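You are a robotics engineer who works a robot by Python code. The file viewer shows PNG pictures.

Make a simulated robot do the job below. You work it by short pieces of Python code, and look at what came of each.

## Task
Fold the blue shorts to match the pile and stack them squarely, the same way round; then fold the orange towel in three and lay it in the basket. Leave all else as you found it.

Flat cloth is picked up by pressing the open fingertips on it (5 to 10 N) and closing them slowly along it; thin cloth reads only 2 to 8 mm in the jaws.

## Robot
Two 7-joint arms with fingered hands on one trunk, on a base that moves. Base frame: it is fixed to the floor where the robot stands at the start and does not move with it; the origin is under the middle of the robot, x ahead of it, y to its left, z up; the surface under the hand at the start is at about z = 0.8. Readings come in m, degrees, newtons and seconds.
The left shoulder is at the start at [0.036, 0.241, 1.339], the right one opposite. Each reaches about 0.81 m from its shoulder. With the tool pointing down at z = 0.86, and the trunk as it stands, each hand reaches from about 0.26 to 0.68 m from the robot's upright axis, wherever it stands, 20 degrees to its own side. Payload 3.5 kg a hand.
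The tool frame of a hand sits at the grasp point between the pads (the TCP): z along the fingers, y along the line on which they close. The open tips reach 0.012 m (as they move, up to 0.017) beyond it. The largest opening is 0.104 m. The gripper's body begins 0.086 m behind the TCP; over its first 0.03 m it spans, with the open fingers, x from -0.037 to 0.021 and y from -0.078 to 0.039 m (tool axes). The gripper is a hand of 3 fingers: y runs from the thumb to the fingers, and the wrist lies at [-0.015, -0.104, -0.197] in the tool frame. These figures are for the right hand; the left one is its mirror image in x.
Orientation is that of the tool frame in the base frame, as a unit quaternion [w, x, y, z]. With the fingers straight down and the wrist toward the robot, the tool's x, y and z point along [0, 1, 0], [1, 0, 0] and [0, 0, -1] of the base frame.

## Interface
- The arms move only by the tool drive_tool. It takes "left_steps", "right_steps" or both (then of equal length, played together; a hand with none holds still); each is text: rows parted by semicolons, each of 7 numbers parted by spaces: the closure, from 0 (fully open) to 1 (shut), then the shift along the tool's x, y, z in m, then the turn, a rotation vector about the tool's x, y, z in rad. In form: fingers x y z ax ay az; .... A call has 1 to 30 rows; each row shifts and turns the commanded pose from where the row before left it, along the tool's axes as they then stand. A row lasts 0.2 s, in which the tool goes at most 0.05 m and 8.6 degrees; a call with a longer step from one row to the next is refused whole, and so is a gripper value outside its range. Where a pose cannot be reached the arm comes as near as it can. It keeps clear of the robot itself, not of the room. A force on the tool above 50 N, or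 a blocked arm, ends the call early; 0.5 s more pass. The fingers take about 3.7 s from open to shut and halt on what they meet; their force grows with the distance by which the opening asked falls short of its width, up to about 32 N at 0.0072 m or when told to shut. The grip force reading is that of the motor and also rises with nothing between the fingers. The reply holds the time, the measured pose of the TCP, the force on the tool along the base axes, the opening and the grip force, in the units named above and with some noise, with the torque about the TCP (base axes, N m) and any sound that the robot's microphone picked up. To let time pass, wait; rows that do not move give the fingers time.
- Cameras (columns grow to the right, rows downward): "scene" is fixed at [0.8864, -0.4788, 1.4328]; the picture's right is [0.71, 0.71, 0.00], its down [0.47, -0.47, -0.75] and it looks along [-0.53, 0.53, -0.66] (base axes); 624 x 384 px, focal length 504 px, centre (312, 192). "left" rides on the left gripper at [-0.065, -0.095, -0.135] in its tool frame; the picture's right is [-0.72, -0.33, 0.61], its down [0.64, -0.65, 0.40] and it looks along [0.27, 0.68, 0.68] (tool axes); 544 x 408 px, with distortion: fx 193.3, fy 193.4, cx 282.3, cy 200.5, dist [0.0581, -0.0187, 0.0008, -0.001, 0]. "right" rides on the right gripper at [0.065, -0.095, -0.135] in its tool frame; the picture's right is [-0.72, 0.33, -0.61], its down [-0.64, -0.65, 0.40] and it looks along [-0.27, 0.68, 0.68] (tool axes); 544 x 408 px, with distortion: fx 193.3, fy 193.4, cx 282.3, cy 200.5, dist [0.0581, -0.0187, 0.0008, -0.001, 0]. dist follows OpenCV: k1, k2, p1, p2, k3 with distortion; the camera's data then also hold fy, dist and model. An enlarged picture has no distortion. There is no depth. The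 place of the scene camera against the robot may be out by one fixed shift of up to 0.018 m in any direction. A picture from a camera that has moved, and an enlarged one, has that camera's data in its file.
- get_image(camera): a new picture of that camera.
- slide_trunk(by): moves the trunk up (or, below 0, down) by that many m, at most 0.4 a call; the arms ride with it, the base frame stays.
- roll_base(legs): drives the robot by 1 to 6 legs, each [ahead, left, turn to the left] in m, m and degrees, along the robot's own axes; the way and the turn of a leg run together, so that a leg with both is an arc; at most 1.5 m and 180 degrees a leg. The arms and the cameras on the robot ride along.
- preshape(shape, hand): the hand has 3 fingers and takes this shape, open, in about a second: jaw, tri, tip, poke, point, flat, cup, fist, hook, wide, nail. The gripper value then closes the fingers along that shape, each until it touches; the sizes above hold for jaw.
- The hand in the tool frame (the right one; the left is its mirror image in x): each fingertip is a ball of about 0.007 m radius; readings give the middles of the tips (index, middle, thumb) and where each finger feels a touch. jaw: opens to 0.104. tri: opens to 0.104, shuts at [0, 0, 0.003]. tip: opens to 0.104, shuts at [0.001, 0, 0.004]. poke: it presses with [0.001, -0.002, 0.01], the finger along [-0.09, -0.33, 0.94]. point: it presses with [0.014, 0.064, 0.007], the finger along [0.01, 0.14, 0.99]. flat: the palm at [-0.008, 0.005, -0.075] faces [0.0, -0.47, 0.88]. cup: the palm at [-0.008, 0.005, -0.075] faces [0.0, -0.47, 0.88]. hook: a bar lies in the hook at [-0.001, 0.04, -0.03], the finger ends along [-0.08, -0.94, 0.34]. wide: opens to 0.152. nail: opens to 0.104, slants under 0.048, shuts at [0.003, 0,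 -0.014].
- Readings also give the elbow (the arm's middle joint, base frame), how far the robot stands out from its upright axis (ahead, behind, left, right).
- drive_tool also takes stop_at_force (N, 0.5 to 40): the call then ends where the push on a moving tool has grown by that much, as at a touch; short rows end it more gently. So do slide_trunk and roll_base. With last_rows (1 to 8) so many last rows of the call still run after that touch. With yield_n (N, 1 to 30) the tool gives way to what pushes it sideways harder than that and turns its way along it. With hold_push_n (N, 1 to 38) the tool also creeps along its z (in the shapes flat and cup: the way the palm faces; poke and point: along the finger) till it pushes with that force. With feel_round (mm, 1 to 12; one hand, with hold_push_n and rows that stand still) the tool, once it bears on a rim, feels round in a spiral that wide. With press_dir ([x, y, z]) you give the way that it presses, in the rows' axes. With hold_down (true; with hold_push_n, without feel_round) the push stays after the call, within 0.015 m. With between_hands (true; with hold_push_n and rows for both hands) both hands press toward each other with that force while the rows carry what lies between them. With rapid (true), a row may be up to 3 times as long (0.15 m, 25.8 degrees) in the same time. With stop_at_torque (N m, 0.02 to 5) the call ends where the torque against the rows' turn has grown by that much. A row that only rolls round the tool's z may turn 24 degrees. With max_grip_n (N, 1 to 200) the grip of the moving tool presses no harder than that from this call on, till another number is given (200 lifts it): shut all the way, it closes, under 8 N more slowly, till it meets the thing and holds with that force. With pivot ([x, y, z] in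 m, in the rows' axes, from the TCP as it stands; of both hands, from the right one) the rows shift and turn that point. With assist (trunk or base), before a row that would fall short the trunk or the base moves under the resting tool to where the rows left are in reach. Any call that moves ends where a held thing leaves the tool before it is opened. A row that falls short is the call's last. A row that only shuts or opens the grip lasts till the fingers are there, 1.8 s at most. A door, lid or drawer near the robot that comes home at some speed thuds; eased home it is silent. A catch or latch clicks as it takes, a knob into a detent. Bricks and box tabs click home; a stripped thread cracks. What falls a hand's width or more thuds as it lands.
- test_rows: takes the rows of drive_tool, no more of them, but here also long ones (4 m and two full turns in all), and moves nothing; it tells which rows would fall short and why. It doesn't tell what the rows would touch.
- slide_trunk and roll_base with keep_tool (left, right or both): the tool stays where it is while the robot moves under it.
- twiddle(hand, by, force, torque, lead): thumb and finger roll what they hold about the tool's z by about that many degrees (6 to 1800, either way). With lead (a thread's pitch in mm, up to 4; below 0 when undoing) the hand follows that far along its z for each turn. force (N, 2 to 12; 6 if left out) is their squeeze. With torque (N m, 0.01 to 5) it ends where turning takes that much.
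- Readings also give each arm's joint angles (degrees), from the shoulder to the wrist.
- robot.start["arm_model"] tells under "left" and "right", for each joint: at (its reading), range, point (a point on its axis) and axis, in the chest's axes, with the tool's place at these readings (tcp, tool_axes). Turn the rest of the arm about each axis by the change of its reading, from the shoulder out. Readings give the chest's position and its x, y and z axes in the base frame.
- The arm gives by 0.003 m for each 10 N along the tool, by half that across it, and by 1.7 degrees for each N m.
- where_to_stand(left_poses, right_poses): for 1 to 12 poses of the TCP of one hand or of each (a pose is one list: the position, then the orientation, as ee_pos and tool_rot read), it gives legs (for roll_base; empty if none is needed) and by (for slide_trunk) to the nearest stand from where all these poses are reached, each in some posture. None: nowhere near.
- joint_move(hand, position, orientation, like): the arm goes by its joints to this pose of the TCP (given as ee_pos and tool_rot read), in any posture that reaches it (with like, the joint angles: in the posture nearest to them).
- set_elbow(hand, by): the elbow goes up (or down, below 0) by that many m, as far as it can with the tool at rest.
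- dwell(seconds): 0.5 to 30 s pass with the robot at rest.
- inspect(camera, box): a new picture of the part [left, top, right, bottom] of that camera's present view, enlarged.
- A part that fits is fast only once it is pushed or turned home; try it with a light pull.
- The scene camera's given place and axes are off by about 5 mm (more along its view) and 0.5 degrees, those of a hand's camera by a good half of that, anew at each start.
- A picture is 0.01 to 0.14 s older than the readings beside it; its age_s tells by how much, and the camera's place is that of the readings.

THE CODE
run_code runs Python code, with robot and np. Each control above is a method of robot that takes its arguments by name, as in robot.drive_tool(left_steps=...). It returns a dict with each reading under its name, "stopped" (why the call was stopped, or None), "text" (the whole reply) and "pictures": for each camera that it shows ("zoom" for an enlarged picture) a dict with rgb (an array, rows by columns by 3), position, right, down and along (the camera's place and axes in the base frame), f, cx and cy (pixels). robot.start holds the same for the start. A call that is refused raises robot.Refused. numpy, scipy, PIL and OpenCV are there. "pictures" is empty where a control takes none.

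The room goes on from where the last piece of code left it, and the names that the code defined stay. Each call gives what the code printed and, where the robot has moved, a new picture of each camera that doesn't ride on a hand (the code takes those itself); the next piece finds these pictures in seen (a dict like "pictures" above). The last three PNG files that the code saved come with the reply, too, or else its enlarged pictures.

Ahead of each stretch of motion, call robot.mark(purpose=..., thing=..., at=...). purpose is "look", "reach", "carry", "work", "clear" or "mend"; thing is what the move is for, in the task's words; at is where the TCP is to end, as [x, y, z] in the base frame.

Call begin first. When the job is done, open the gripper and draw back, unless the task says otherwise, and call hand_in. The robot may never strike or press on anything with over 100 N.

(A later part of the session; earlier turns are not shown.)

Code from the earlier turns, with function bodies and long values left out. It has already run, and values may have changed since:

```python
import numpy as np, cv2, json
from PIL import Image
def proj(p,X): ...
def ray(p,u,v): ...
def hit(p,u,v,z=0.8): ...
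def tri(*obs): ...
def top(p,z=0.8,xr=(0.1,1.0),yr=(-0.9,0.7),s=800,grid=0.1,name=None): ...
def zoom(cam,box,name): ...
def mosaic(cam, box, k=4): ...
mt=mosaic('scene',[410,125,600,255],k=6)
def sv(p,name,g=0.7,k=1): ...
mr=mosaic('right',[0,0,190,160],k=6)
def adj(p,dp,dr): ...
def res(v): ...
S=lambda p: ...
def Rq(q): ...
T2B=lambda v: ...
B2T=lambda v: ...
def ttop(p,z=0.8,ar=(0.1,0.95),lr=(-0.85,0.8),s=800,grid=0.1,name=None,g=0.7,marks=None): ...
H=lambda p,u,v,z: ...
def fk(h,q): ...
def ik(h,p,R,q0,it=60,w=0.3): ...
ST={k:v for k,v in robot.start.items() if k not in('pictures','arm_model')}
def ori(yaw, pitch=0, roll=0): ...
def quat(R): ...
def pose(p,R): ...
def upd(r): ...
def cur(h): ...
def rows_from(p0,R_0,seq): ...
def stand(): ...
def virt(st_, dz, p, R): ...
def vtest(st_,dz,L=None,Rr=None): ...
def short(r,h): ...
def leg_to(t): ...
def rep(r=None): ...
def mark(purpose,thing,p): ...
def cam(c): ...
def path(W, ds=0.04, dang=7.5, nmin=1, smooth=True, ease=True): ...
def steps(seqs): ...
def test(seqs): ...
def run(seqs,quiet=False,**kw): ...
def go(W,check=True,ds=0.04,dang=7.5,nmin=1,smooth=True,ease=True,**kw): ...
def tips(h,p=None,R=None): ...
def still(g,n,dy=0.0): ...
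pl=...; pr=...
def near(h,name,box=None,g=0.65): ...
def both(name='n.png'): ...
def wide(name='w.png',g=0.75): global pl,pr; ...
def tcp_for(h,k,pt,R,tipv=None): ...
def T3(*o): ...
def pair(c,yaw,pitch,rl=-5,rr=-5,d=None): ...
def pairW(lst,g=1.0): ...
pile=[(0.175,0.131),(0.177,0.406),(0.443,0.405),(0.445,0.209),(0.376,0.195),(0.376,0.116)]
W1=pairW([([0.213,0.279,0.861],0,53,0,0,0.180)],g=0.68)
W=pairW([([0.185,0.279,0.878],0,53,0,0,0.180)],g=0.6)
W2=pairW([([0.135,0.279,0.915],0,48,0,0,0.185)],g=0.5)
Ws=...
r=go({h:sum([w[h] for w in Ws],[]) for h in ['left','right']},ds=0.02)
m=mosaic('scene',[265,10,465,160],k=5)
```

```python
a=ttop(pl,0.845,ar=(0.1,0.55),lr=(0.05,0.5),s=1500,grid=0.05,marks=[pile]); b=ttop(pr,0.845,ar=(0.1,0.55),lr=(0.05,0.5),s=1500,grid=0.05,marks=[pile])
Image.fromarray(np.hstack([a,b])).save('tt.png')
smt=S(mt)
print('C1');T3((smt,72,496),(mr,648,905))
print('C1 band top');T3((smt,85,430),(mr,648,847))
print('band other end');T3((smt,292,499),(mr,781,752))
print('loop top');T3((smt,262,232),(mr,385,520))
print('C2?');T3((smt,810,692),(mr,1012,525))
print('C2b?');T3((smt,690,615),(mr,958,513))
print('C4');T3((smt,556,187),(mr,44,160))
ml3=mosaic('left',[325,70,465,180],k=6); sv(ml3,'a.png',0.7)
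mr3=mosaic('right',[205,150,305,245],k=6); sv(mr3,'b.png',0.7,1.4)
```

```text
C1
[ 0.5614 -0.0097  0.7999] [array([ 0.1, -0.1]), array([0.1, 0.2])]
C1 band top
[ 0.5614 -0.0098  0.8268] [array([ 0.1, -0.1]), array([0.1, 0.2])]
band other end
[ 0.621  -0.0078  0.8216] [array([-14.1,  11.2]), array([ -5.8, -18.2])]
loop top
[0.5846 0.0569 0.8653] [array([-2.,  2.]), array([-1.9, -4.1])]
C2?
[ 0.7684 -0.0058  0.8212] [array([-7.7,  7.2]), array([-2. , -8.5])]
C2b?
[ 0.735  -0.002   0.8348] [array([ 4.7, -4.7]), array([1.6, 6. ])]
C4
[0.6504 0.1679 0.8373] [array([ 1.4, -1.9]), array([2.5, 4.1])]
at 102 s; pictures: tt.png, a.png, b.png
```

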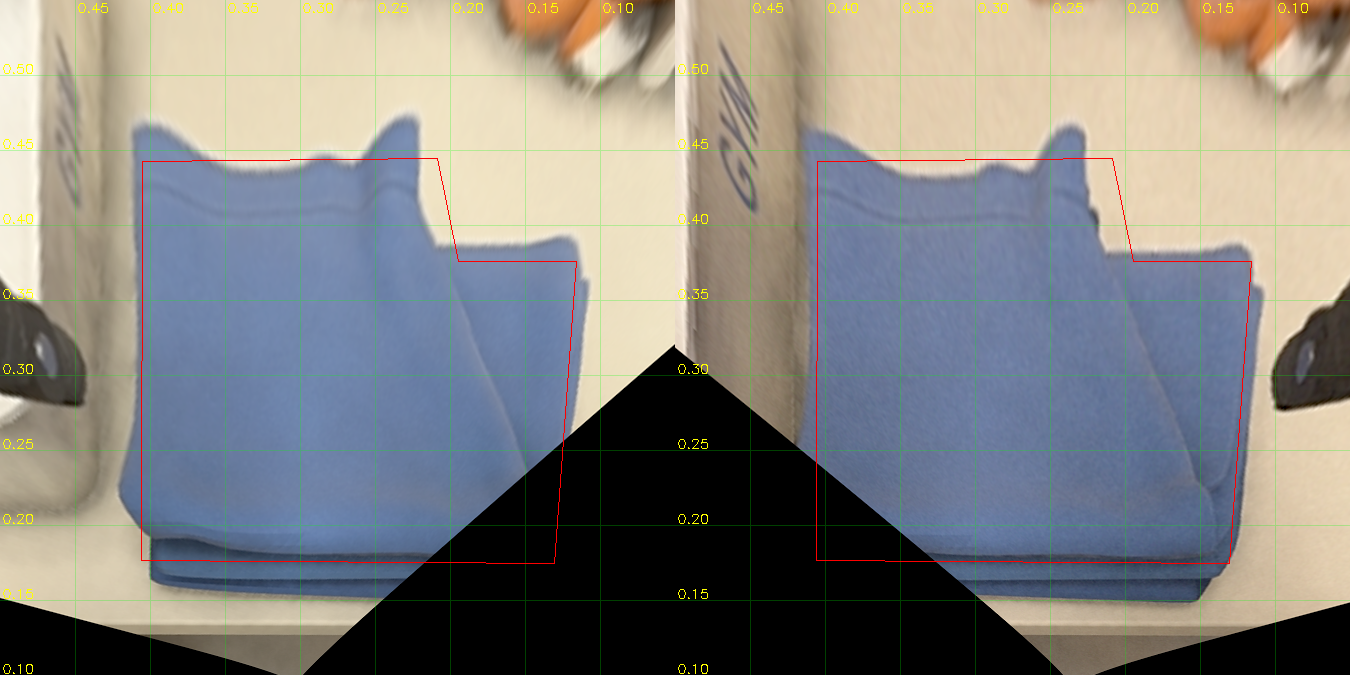

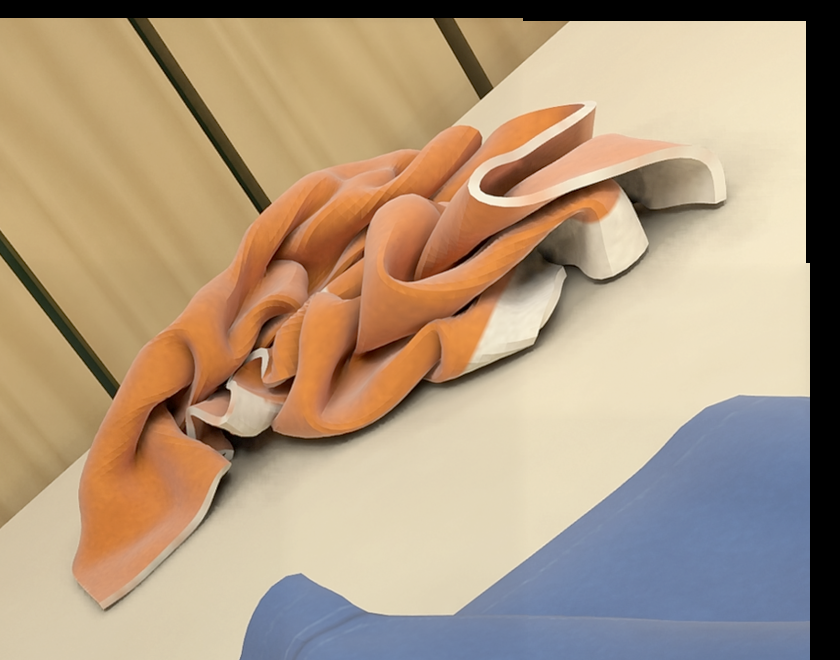

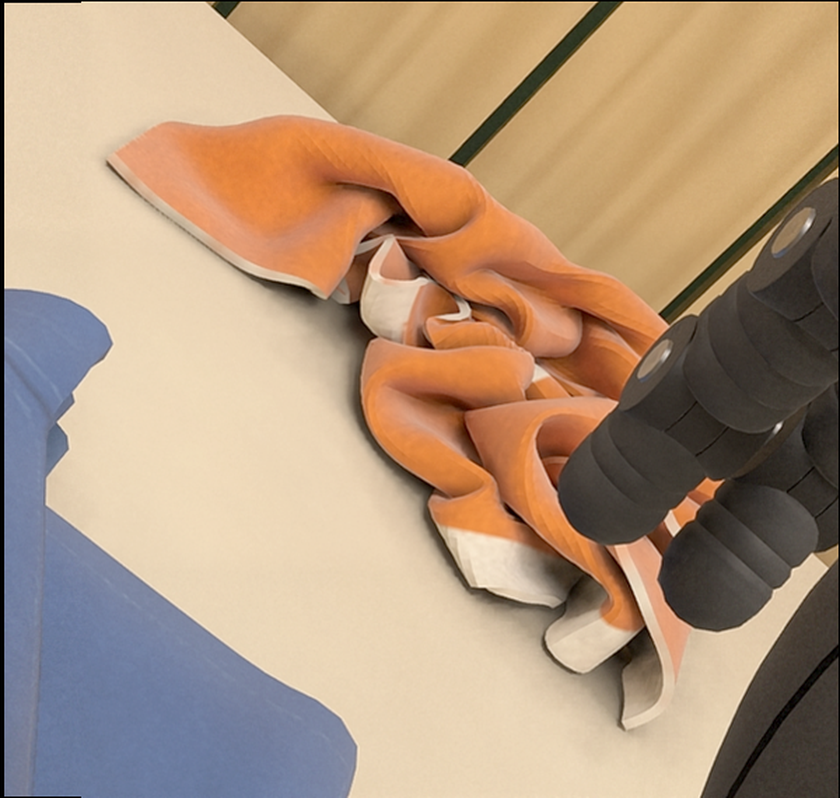

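```python
def dens(pts,n=400):
    pts=np.array(pts,float); d=np.r_[0,np.cumsum(np.linalg.norm(np.diff(pts,axis=0),axis=1))]; t=np.linspace(0,d[-1],n)
    return np.stack([np.interp(t,d,pts[:,k]) for k in range(2)],1)
es=[(72,496),(78,460),(85,428),(110,375),(160,318),(205,270),(240,242),(265,236),(281,258),(285,320),(297,400),(305,470),(330,530),(370,570),(420,590),(480,590),(530,590),(570,605),(605,630),(617,646),(587,666),(630,676),(672,668),(668,652),(620,625),(580,590),(580,568),(615,556),(655,566),(698,590)]
er=[(648,900),(655,870),(630,838),(560,765),(480,690),(420,615),(390,555),(395,525),(430,515),(500,535),(600,585),(700,635),(790,678),(870,705),(925,708),(958,685),(964,645)]
for (u,v) in es[:18]:
    d=ray(smt,u,v); ts=np.linspace(0.75,1.1,350); X=smt['position']+ts[:,None]*d
    uv=proj(mr,X); E=dens(er); D=np.linalg.norm(uv[:,None]-E[None],axis=2).min(1)
    idx=[i for i in range(1,349) if D[i]<8 and D[i]<=D[i-1] and D[i]<=D[i+1]]
    print((u,v),[B2T(X[i]).round(3).tolist() for i in idx if 0.795<X[i][2]<0.9][:3])
print('C3');T3((smt,603,95),(ml3,104,609))
print(H(smt,925,620,0.803),H(smt,630,678,0.802),H(smt,587,668,0.802))
for z in [0.81,0.82,0.83,0.84]: print(z,H(smt,810,692,z),H(smt,690,615,z),H(smt,945,555,z))
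m=mosaic('scene',[495,205,595,250],k=6); sv(m,'m.png',0.55,2)
```

```text
(72, 496) [[0.561, -0.01, 0.8]]
(78, 460) [[0.561, -0.011, 0.816]]
(85, 428) [[0.561, -0.007, 0.825]]
(110, 375) [[0.562, 0.005, 0.838]]
(160, 318) [[0.581, -0.031, 0.894], [0.567, 0.028, 0.846]]
(205, 270) [[0.583, 0.004, 0.887], [0.574, 0.045, 0.855]]
(240, 242) [[0.585, 0.03, 0.881], [0.58, 0.052, 0.864]]
(265, 236) [[0.588, 0.049, 0.871]]
(281, 258) [[0.594, 0.049, 0.865], [0.592, 0.058, 0.858]]
(285, 320) [[0.603, 0.028, 0.861], [0.596, 0.065, 0.831]]
(297, 400) [[0.616, 0.008, 0.85], [0.606, 0.065, 0.802]]
(305, 470) [[0.632, -0.046, 0.873], [0.626, -0.011, 0.842]]
(330, 530) [[0.641, -0.039, 0.849], [0.639, -0.023, 0.835]]
(370, 570) [[0.654, -0.035, 0.837], [0.651, -0.016, 0.819]]
(420, 590) [[0.668, -0.035, 0.836], [0.664, 0.006, 0.799]]
(480, 590) [[0.682, -0.029, 0.839]]
(530, 590) []
(570, 605) []
C3
[0.6444 0.2735 0.8038] [array([-4.4,  4.6]), array([-4. , -1.1])]
[0.7928 0.0651 0.803 ] [ 0.7258 -0.0011  0.802 ] [ 0.7143 -0.0035  0.802 ]
0.81 [0.7702 0.0106 0.81  ] [0.7342 0.024  0.81  ] [0.792  0.0875 0.81  ]
0.82 [ 7.697e-01 -6.000e-04  8.200e-01] [0.7343 0.0125 0.82  ] [0.7911 0.075  0.82  ]
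0.83 [ 0.7691 -0.0119  0.83  ] [0.7343 0.001  0.83  ] [0.7902 0.0625 0.83  ]
0.84 [ 0.7685 -0.0232  0.84  ] [ 0.7343 -0.0105  0.84  ] [0.7892 0.05   0.84  ]
at 102 s; pictures: m.png
```

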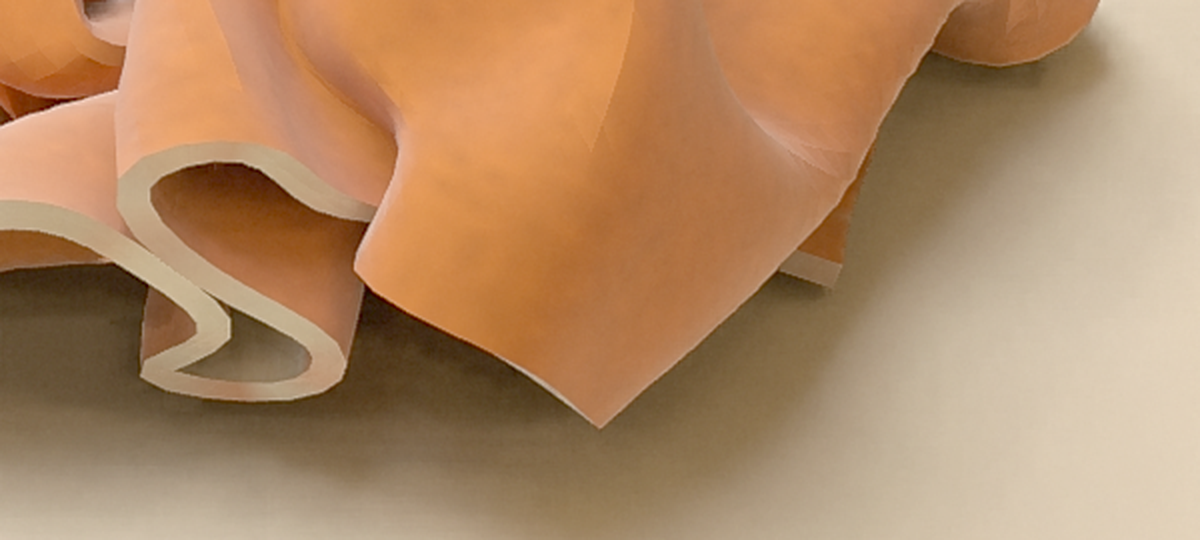

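```python
C1=np.array([0.576,-0.010,0.818]); C2=np.array([0.757,0.005,0.83])
OC1=ori(-58,0,45); OC2=ori(-90,-25,40)
print(OC1.round(2),OC2.round(2))
for st_ in [(-0.025,0.0,-20),(-0.03,-0.03,-20),(-0.03,0.04,-15)]:
    r=vtest(st_,0,None,[(C1-0.08*OC1[:,2],OC1),(C1,OC1),([0.50,-0.25,0.93],ori(-20,20,10))])
    r2=vtest(st_,0,[(C2+[-0.03,-0.02,0.08],OC2),(C2,OC2)],[([0.50,-0.25,0.93],ori(-20,20,10))]*2)
    print(st_,short(r,'right'),'|',short(r2,'left'))
```

```text
[[ 0.6   0.53  0.6 ]
 [ 0.37 -0.85  0.37]
 [ 0.71  0.   -0.71]] [[ 0.77  0.    0.64]
 [-0.27 -0.91  0.32]
 [ 0.58 -0.42 -0.69]]
(-0.025, 0.0, -20) ok | ok
(-0.03, -0.03, -20)  the shoulder) 0.013 0.0 alt | ok
(-0.03, 0.04, -15) ok | m is stretched 0.029 0.0
at 102 s; pictures: scene
```

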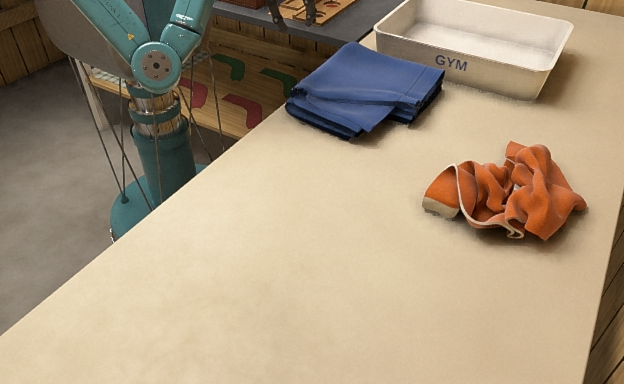

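```python
mark('reach','orange towel',C1)
r=robot.roll_base(legs=[leg_to((-0.03,0.0,-20))]); rep(r)
wide()
TL=mosaic('left',[200,130,420,408],k=3.5); sv(TL,'a.png',0.7)
TR=mosaic('right',[0,0,220,200],k=4.5); sv(TR,'b.png',0.7)
```

```text
stopped: None  t= 104.0
left [ 0.5097 -0.0238  1.0003] z [ 0.38 -0.19 -0.91] y [ 0.82 -0.39  0.42] w 0.0564 gf 0.1 F [-1.4 -1.3  1.5] elb [0.39 0.35 1.13] q [ 86  54 -84 138  21 -80  82]
right [ 0.4197 -0.2132  0.9999] z [ 0.38 -0.18 -0.91] y [ 0.82 -0.39  0.42] w 0.0564 gf 0.0 F [ 0.4 -0.6 -0.1] elb [ 0.15 -0.33  0.95] q [  48    6  -53  128  -18 -112   48]
stand [-2.50e-02  4.00e-03 -2.04e+01] chest [ 0.029 -0.017  1.171] [ 0.156 -0.017  0.988] [0.56, 0.24, 0.53, 0.33]
at 104 s; pictures: scene, w.png, a.png, b.png
```

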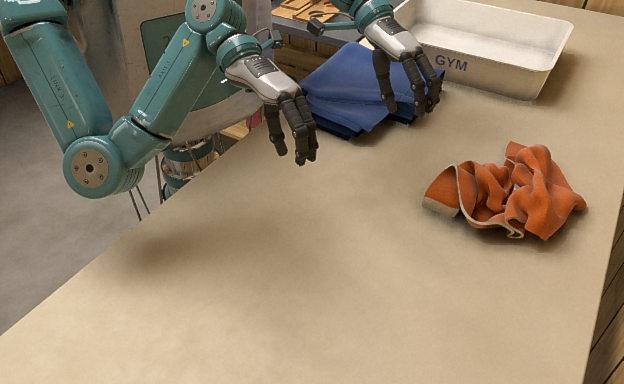

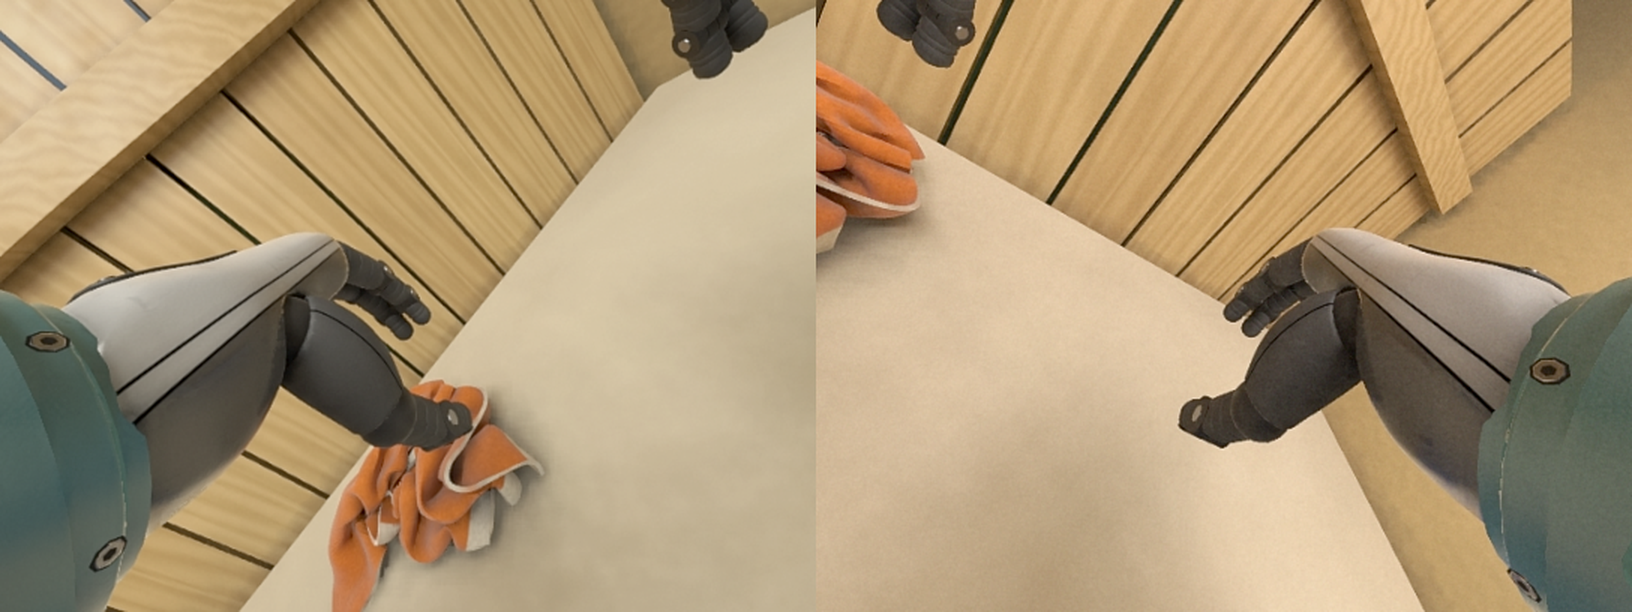

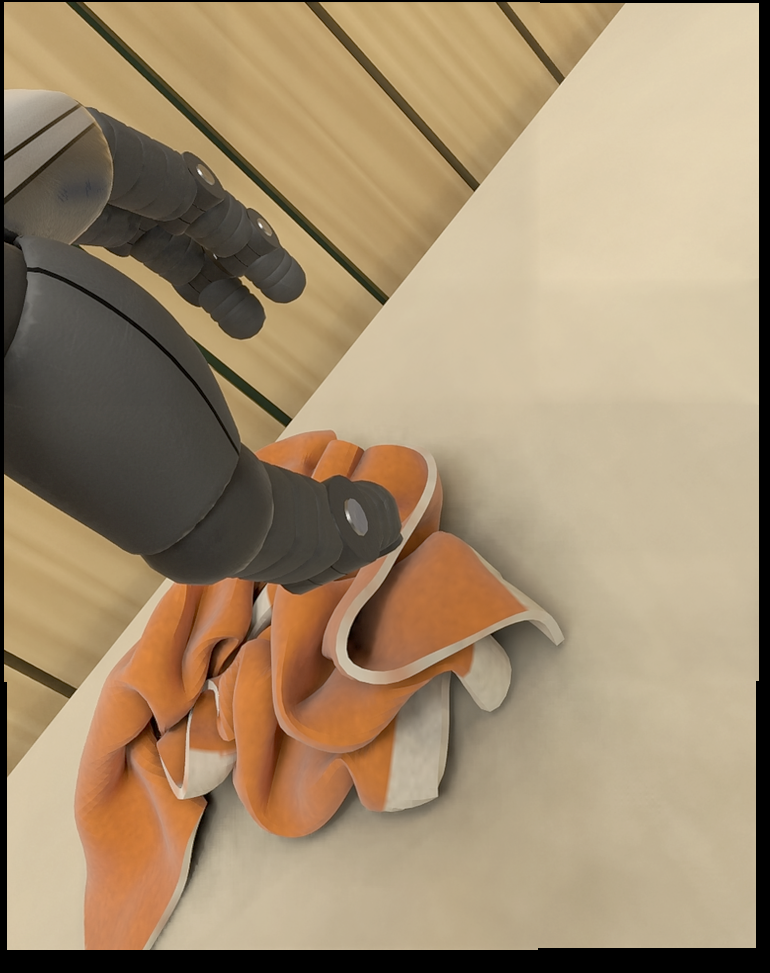

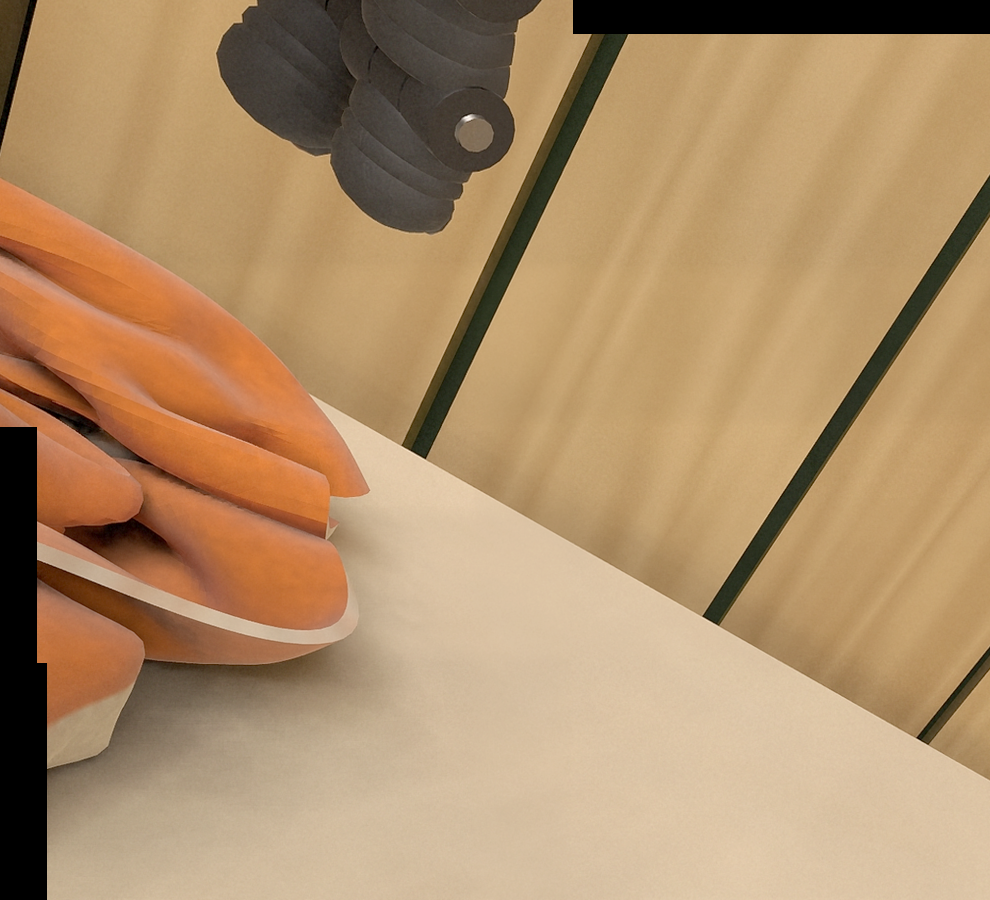

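```python
mt2=S(mosaic('scene',[410,125,600,255],k=6)); sv(mt2,'m.png',0.8)
print('C1');T3((mt2,70,497),(TL,562,640))
print('band top');T3((mt2,85,430),(TL,527,610))
print('C2');T3((mt2,810,692),(TR,369,490))
print('next fold',H(TL,490,710,0.803),H(TL,510,680,0.81))
```

```text
C1
[ 0.5614 -0.0106  0.8004] [array([ 1.2, -0.7]), array([1.1, 0.1])]
band top
[ 0.5615 -0.0107  0.8274] [array([-0.5,  0.3]), array([-0.4, -0. ])]
C2
[ 0.7689 -0.0087  0.8256] [array([-3.2,  3.7]), array([-1.5, -3.6])]
next fold [0.5688 0.0314 0.803 ] [0.5636 0.0158 0.81  ]
at 104 s; pictures: m.png
```

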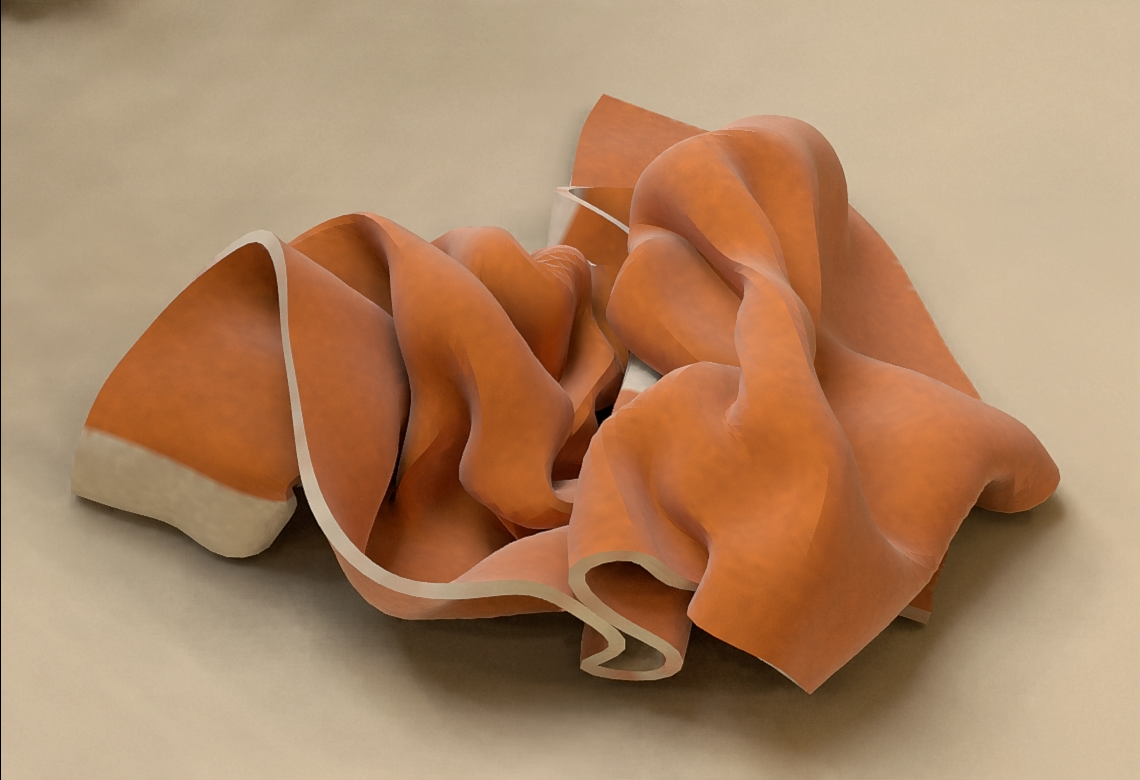

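```python
OC1=ori(-60,0,50); gC=0.64; thv=[0,-0.0255,0.003]
pre=tcp_for('right',2,[0.535,0.003,0.826],OC1,thv); fin=tcp_for('right',2,[0.573,0.004,0.818],OC1,thv); print(pre,fin)
mark('reach','orange towel',fin)
W={'right':[(0.55,[0.46,-0.13,0.92],ori(-42,12,25)),(gC,pre,OC1)],
   'left':[(0.5,[0.60,0.07,1.04],ori(-40,12,15)),(0.5,[0.68,0.10,1.03],ori(-60,0,30))]}
r=go(W,ds=0.03)
if r:
    wide(); print(tips('right').round(3))
    TR2=mosaic('right',[170,150,350,330],k=5); sv(TR2,'a.png',0.7)
    TL2=mosaic('left',[230,150,480,408],k=3.5); sv(TL2,'b.png',0.7)
```

```text
[ 0.54575976 -0.02023271  0.82792836] [ 0.58375976 -0.01923271  0.81992836]
stopped: None  t= 106.8
["left joints allow a turn about the tool's z of: [100.0, -200.0]", "right joints allow a turn about the tool's z of: [20.0, -160.0]"]
left [0.6797 0.1002 1.0307] z [ 0.43  0.25 -0.87] y [ 0.5  -0.86  0.  ] w 0.0513 gf 0.0 F [-1.4 -1.   0.9] elb [0.38 0.37 1.18] q [101  59 -85  97  65 -58  -6]
right [ 0.5452 -0.0205  0.8276] z [ 0.66  0.39 -0.64] y [ 0.5  -0.86  0.  ] w 0.0389 gf 0.1 F [ 0.4 -1.8 -0.1] elb [ 0.18 -0.23  0.96] q [ 52 -12 -79  69 -18 -74 142]
stand [-2.50e-02  3.00e-03 -2.04e+01] chest [ 0.029 -0.017  1.172] [ 0.156 -0.017  0.988] [0.68, 0.24, 0.55, 0.3]
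[[ 0.565 -0.039  0.829]
 [ 0.555 -0.045  0.817]
 [ 0.535  0.003  0.826]]
at 107 s; pictures: scene, w.png, a.png, b.png
```

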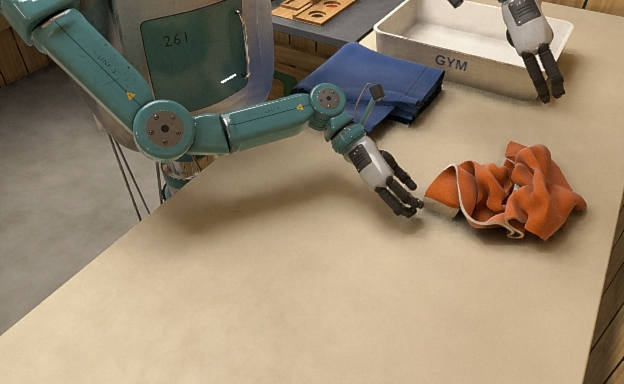

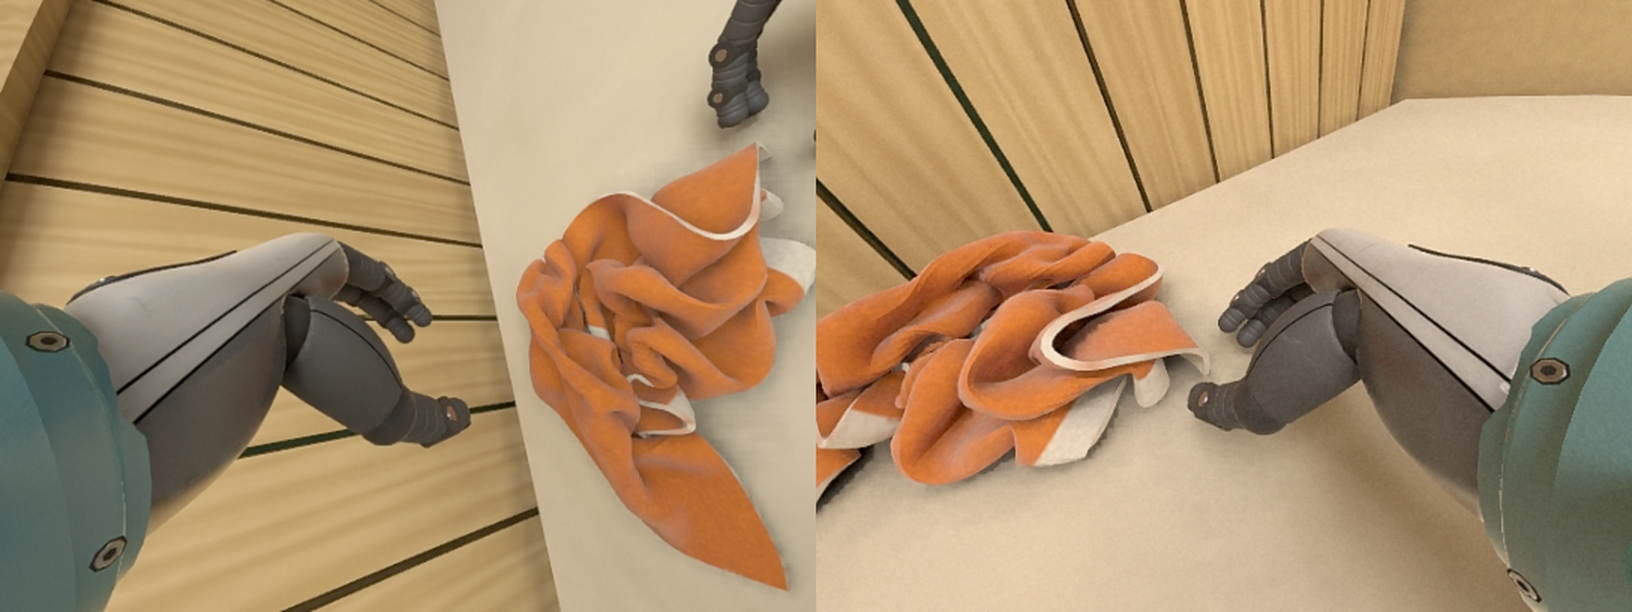

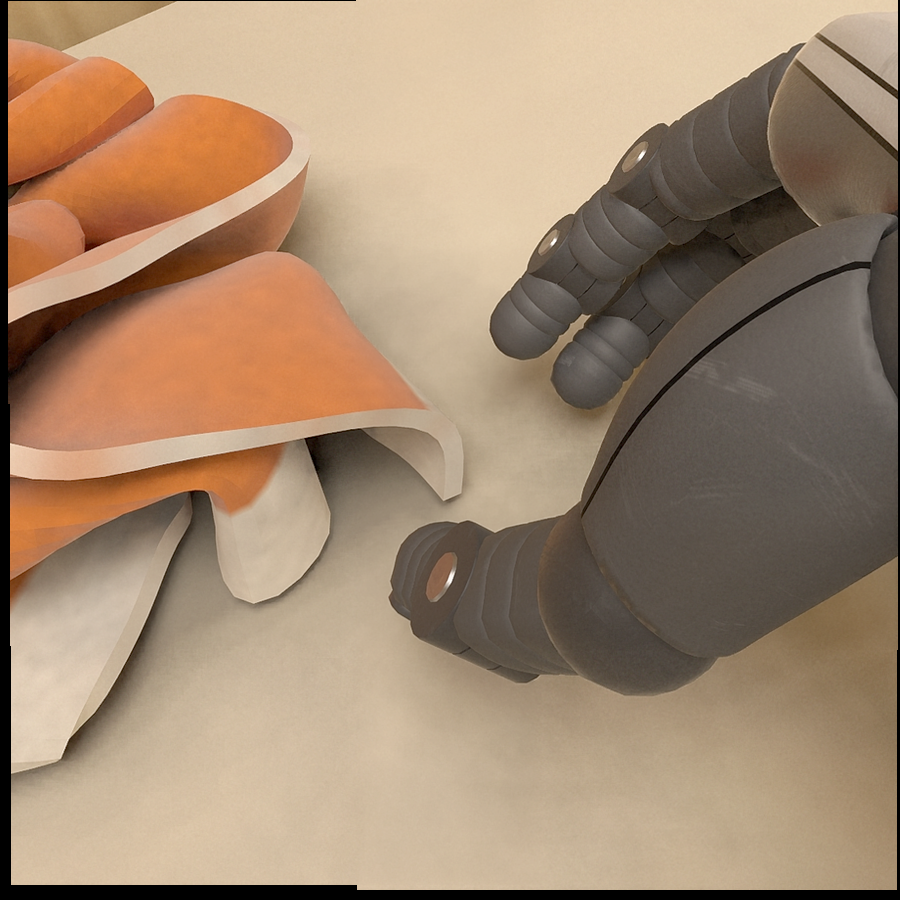

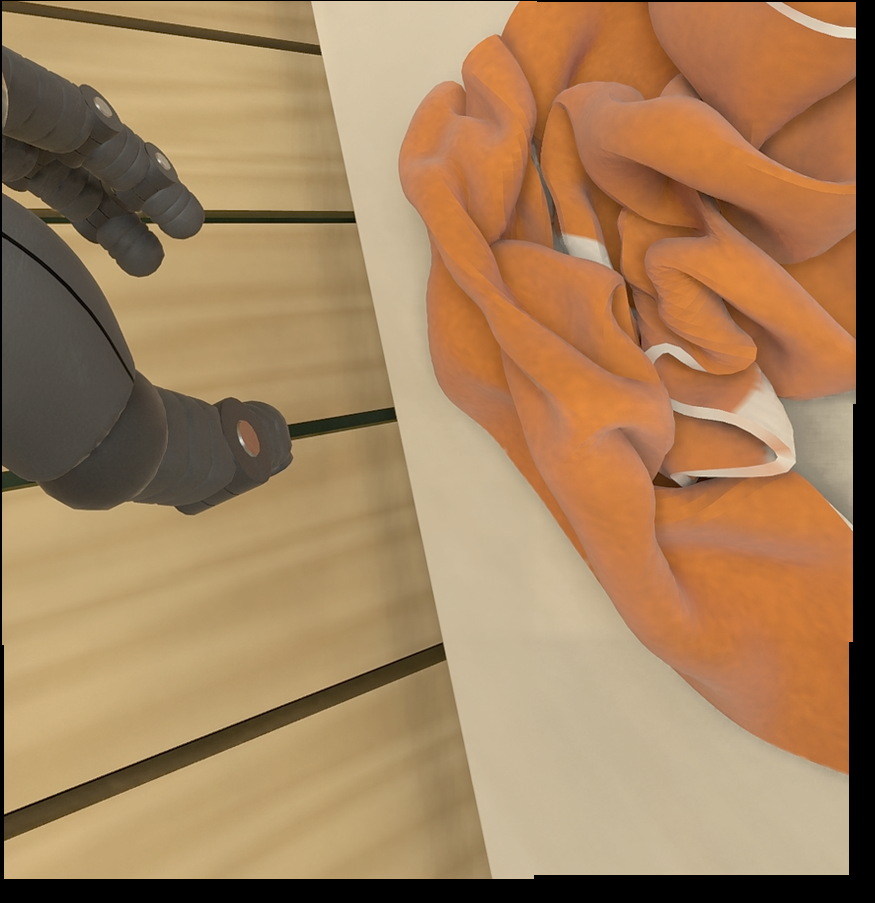

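```python
print('corner',H(TR2,460,495,0.80),H(TR2,445,500,0.80),'next',H(TR2,330,525,0.802),H(TR2,255,602,0.802))
fin=tcp_for('right',2,[0.574,0.004,0.819],OC1,ST['right_fingertips'][2])
r=go({'right':[(gC,fin,OC1)]},ds=0.012)
print(tips('right').round(3))
a=near('right',None)
mark('work','orange towel',fin)
r=run({'right':[(1.0,fin+[0,0.004,0.001],OC1),(1.0,fin+[0,0.004,0.001],OC1)]})
print(tips('right').round(3))
b=near('right',None); Image.fromarray(np.hstack([a,b])).save('n.png')
sv(mosaic('scene',[370,130,530,250],k=6),'m.png',0.7)
```

```text
corner [ 0.567  -0.0125  0.8   ] [ 0.5683 -0.0096  0.8   ] next [0.5796 0.0113 0.802 ] [0.5752 0.0309 0.802 ]
stopped: None  t= 108.0
["right joints allow a turn about the tool's z of: [20.0, -110.0]"]
left [0.6796 0.1004 1.0307] z [ 0.43  0.25 -0.87] y [ 0.5  -0.86  0.  ] w 0.0513 gf 0.0 F [-1.1 -0.8  1.4] elb [0.38 0.37 1.18] q [101  59 -85  97  65 -58  -6]
right [ 0.5845 -0.0202  0.8214] z [ 0.66  0.38 -0.65] y [ 0.5  -0.87  0.  ] w 0.0389 gf 0.0 F [ 0.1 -1.5 -0.6] elb [ 0.21 -0.21  0.99] q [ 60 -18 -84  54 -11 -66 148]
stand [-2.50e-02  3.00e-03 -2.04e+01] chest [ 0.029 -0.017  1.172] [ 0.156 -0.017  0.988] [0.68, 0.24, 0.55, 0.31]
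[[ 0.604 -0.039  0.823]
 [ 0.594 -0.045  0.81 ]
 [ 0.573  0.004  0.819]]
stopped: None  t= 108.9
["right joints allow a turn about the tool's z of: [20.0, -110.0]"]
left [0.6796 0.1003 1.0308] z [ 0.43  0.25 -0.87] y [ 0.5  -0.86  0.  ] w 0.0513 gf 0.1 F [-1.  -0.9  1.6] elb [0.38 0.37 1.18] q [101  59 -85  97  65 -58  -6]
right [ 0.5849 -0.0151  0.8215] z [ 0.66  0.38 -0.65] y [ 0.5  -0.87  0.  ] w 0.023 gf 0.1 F [ 0.4 -1.8 -0.7] elb [ 0.21 -0.21  0.99] q [ 59 -19 -84  52 -11 -66 148]
stand [-2.50e-02  3.00e-03 -2.04e+01] chest [ 0.029 -0.017  1.172] [ 0.156 -0.017  0.988] [0.68, 0.24, 0.55, 0.31]
[[ 0.6   -0.025  0.824]
 [ 0.59  -0.031  0.811]
 [ 0.578  0.003  0.819]]
at 110 s; pictures: scene, n.png, m.png
```

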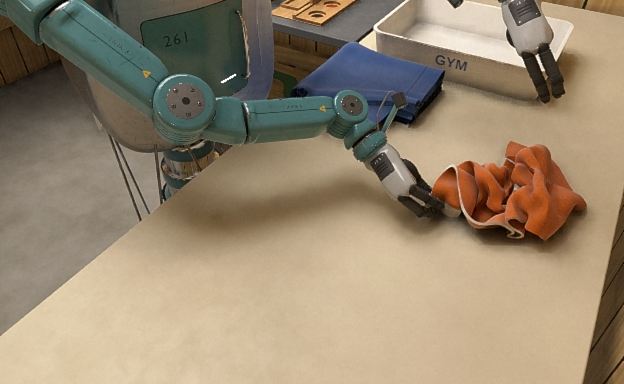

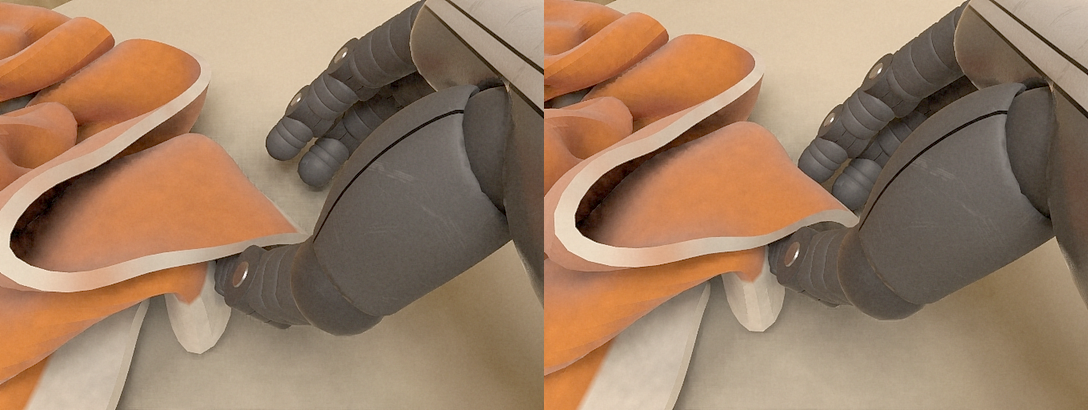

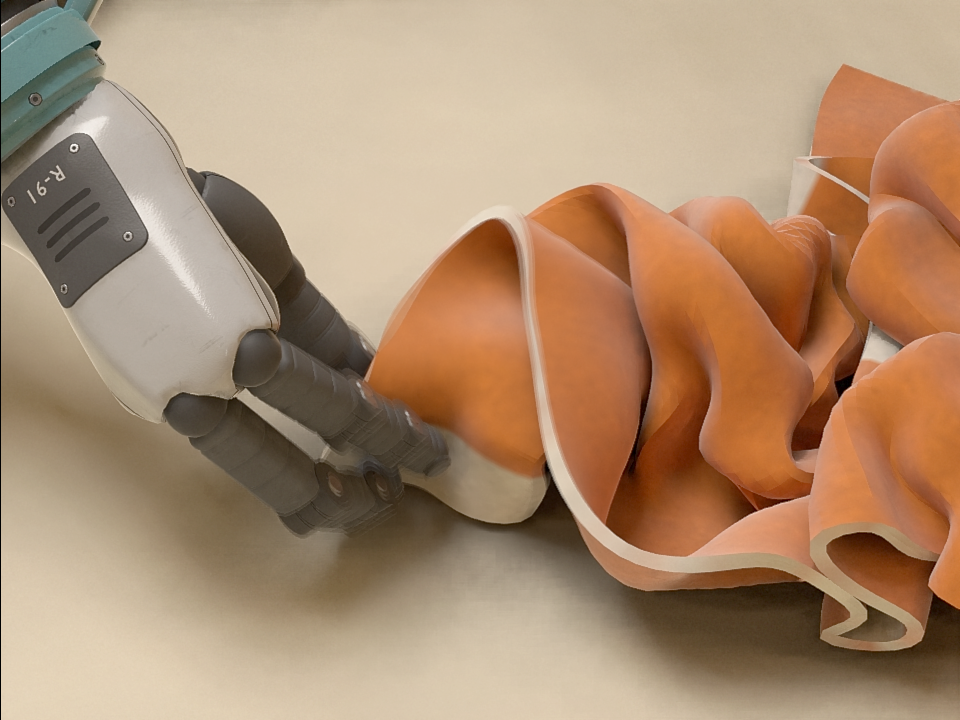

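```python
r=robot.dwell(seconds=0.5); rep(r); print(tips('right').round(3))
sv(mosaic('right',[190,170,330,310],k=6),'a.png',0.7)
sv(mosaic('scene',[390,160,490,235],k=6),'m.png',0.7,1.5)
```

```text
stopped: None  t= 110.5
left [0.6796 0.1004 1.0307] z [ 0.43  0.25 -0.87] y [ 0.5  -0.86  0.  ] w 0.0513 gf 0.0 F [-1.  -0.6  1.5] elb [0.38 0.37 1.18] q [101  59 -85  97  65 -58  -6]
right [ 0.5849 -0.0154  0.8215] z [ 0.66  0.38 -0.65] y [ 0.5  -0.87  0.  ] w 0.0 gf 32.1 F [ 0.3 -1.6 -0.6] elb [ 0.21 -0.21  0.99] q [ 59 -19 -84  52 -11 -66 148]
stand [-2.50e-02  3.00e-03 -2.04e+01] chest [ 0.029 -0.017  1.172] [ 0.156 -0.017  0.988] [0.68, 0.24, 0.55, 0.31]
[[ 0.592 -0.013  0.824]
 [ 0.581 -0.017  0.811]
 [ 0.581 -0.006  0.819]]
at 111 s; pictures: scene, a.png, m.png
```

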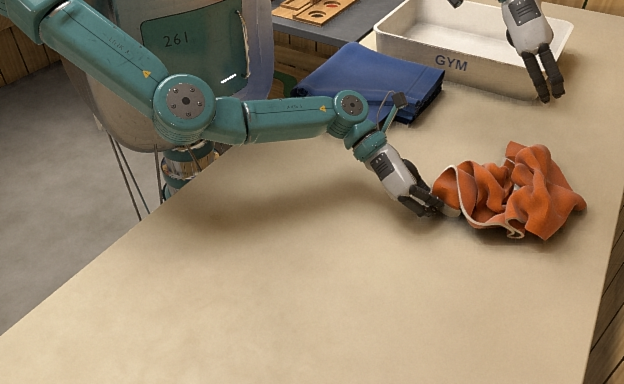

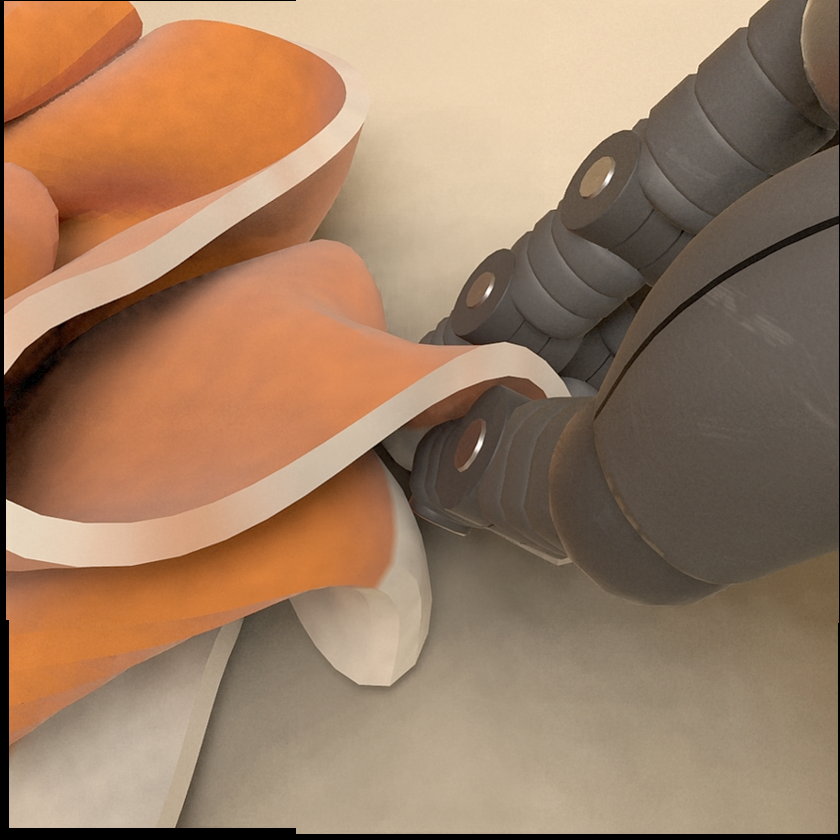

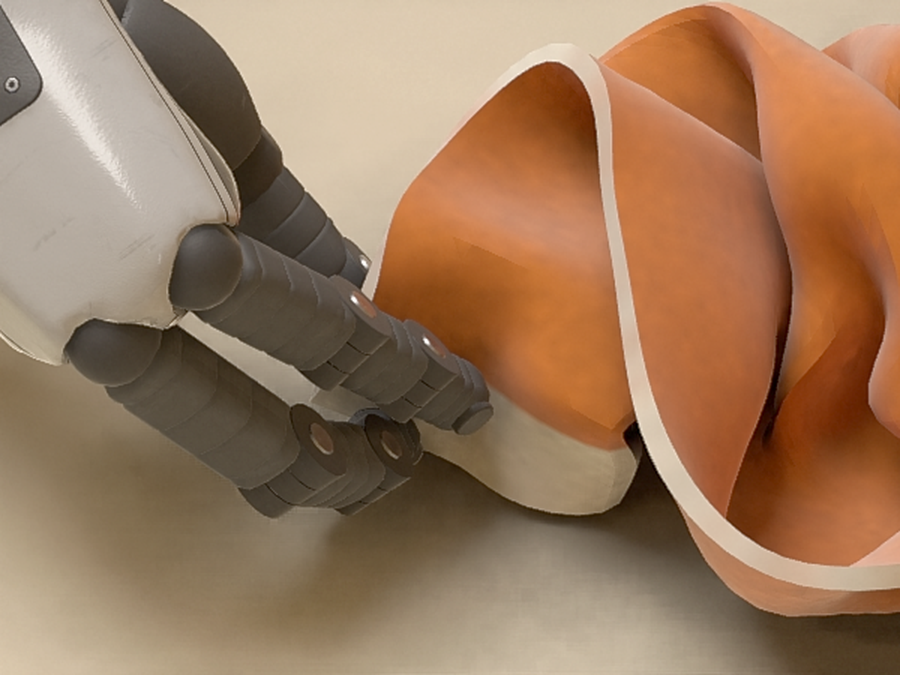

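```python
mark('work','orange towel',[0.53,-0.19,0.89])
OC2=ori(-90,-25,40)
W={'right':[(1,[0.575,-0.04,0.86],ori(-50,5,42)),(1,[0.53,-0.19,0.89],ori(-15,22,12))],
   'left':[(0.5,[0.70,0.07,1.01],ori(-70,-8,33)),(0.55,[0.745,-0.01,0.915],OC2)]}
r=go(W,ds=0.025)
wide()
mt3=S(mosaic('scene',[360,110,600,280],k=4.5)); sv(mt3,'m.png',0.8)
TL3=mosaic('left',[240,130,460,380],k=4); sv(TL3,'b.png',0.7)
```

```text
stopped: None  t= 112.8
["left joints allow a turn about the tool's z of: [30.0, -150.0]", "right joints allow a turn about the tool's z of: [140.0, -170.0]"]
left [ 0.7458 -0.01    0.9144] z [ 0.65  0.33 -0.69] y [ 0.   -0.9  -0.43] w 0.0473 gf 0.0 F [-2.1 -1.   1.2] elb [0.43 0.21 1.14] q [ 94  27 -94  57  72 -49 -54]
right [ 0.53   -0.1909  0.8883] z [ 0.41  0.11 -0.91] y [ 0.9  -0.24  0.37] w 0.0 gf 32.3 F [ 0.4 -0.  -0.5] elb [ 0.2  -0.43  1.08] q [ 83  22 -98 100  11 -62 100]
stand [-2.50e-02  3.00e-03 -2.04e+01] chest [ 0.028 -0.017  1.172] [ 0.155 -0.016  0.988] [0.76, 0.24, 0.42, 0.39]
at 113 s; pictures: scene, w.png, m.png, b.png
```

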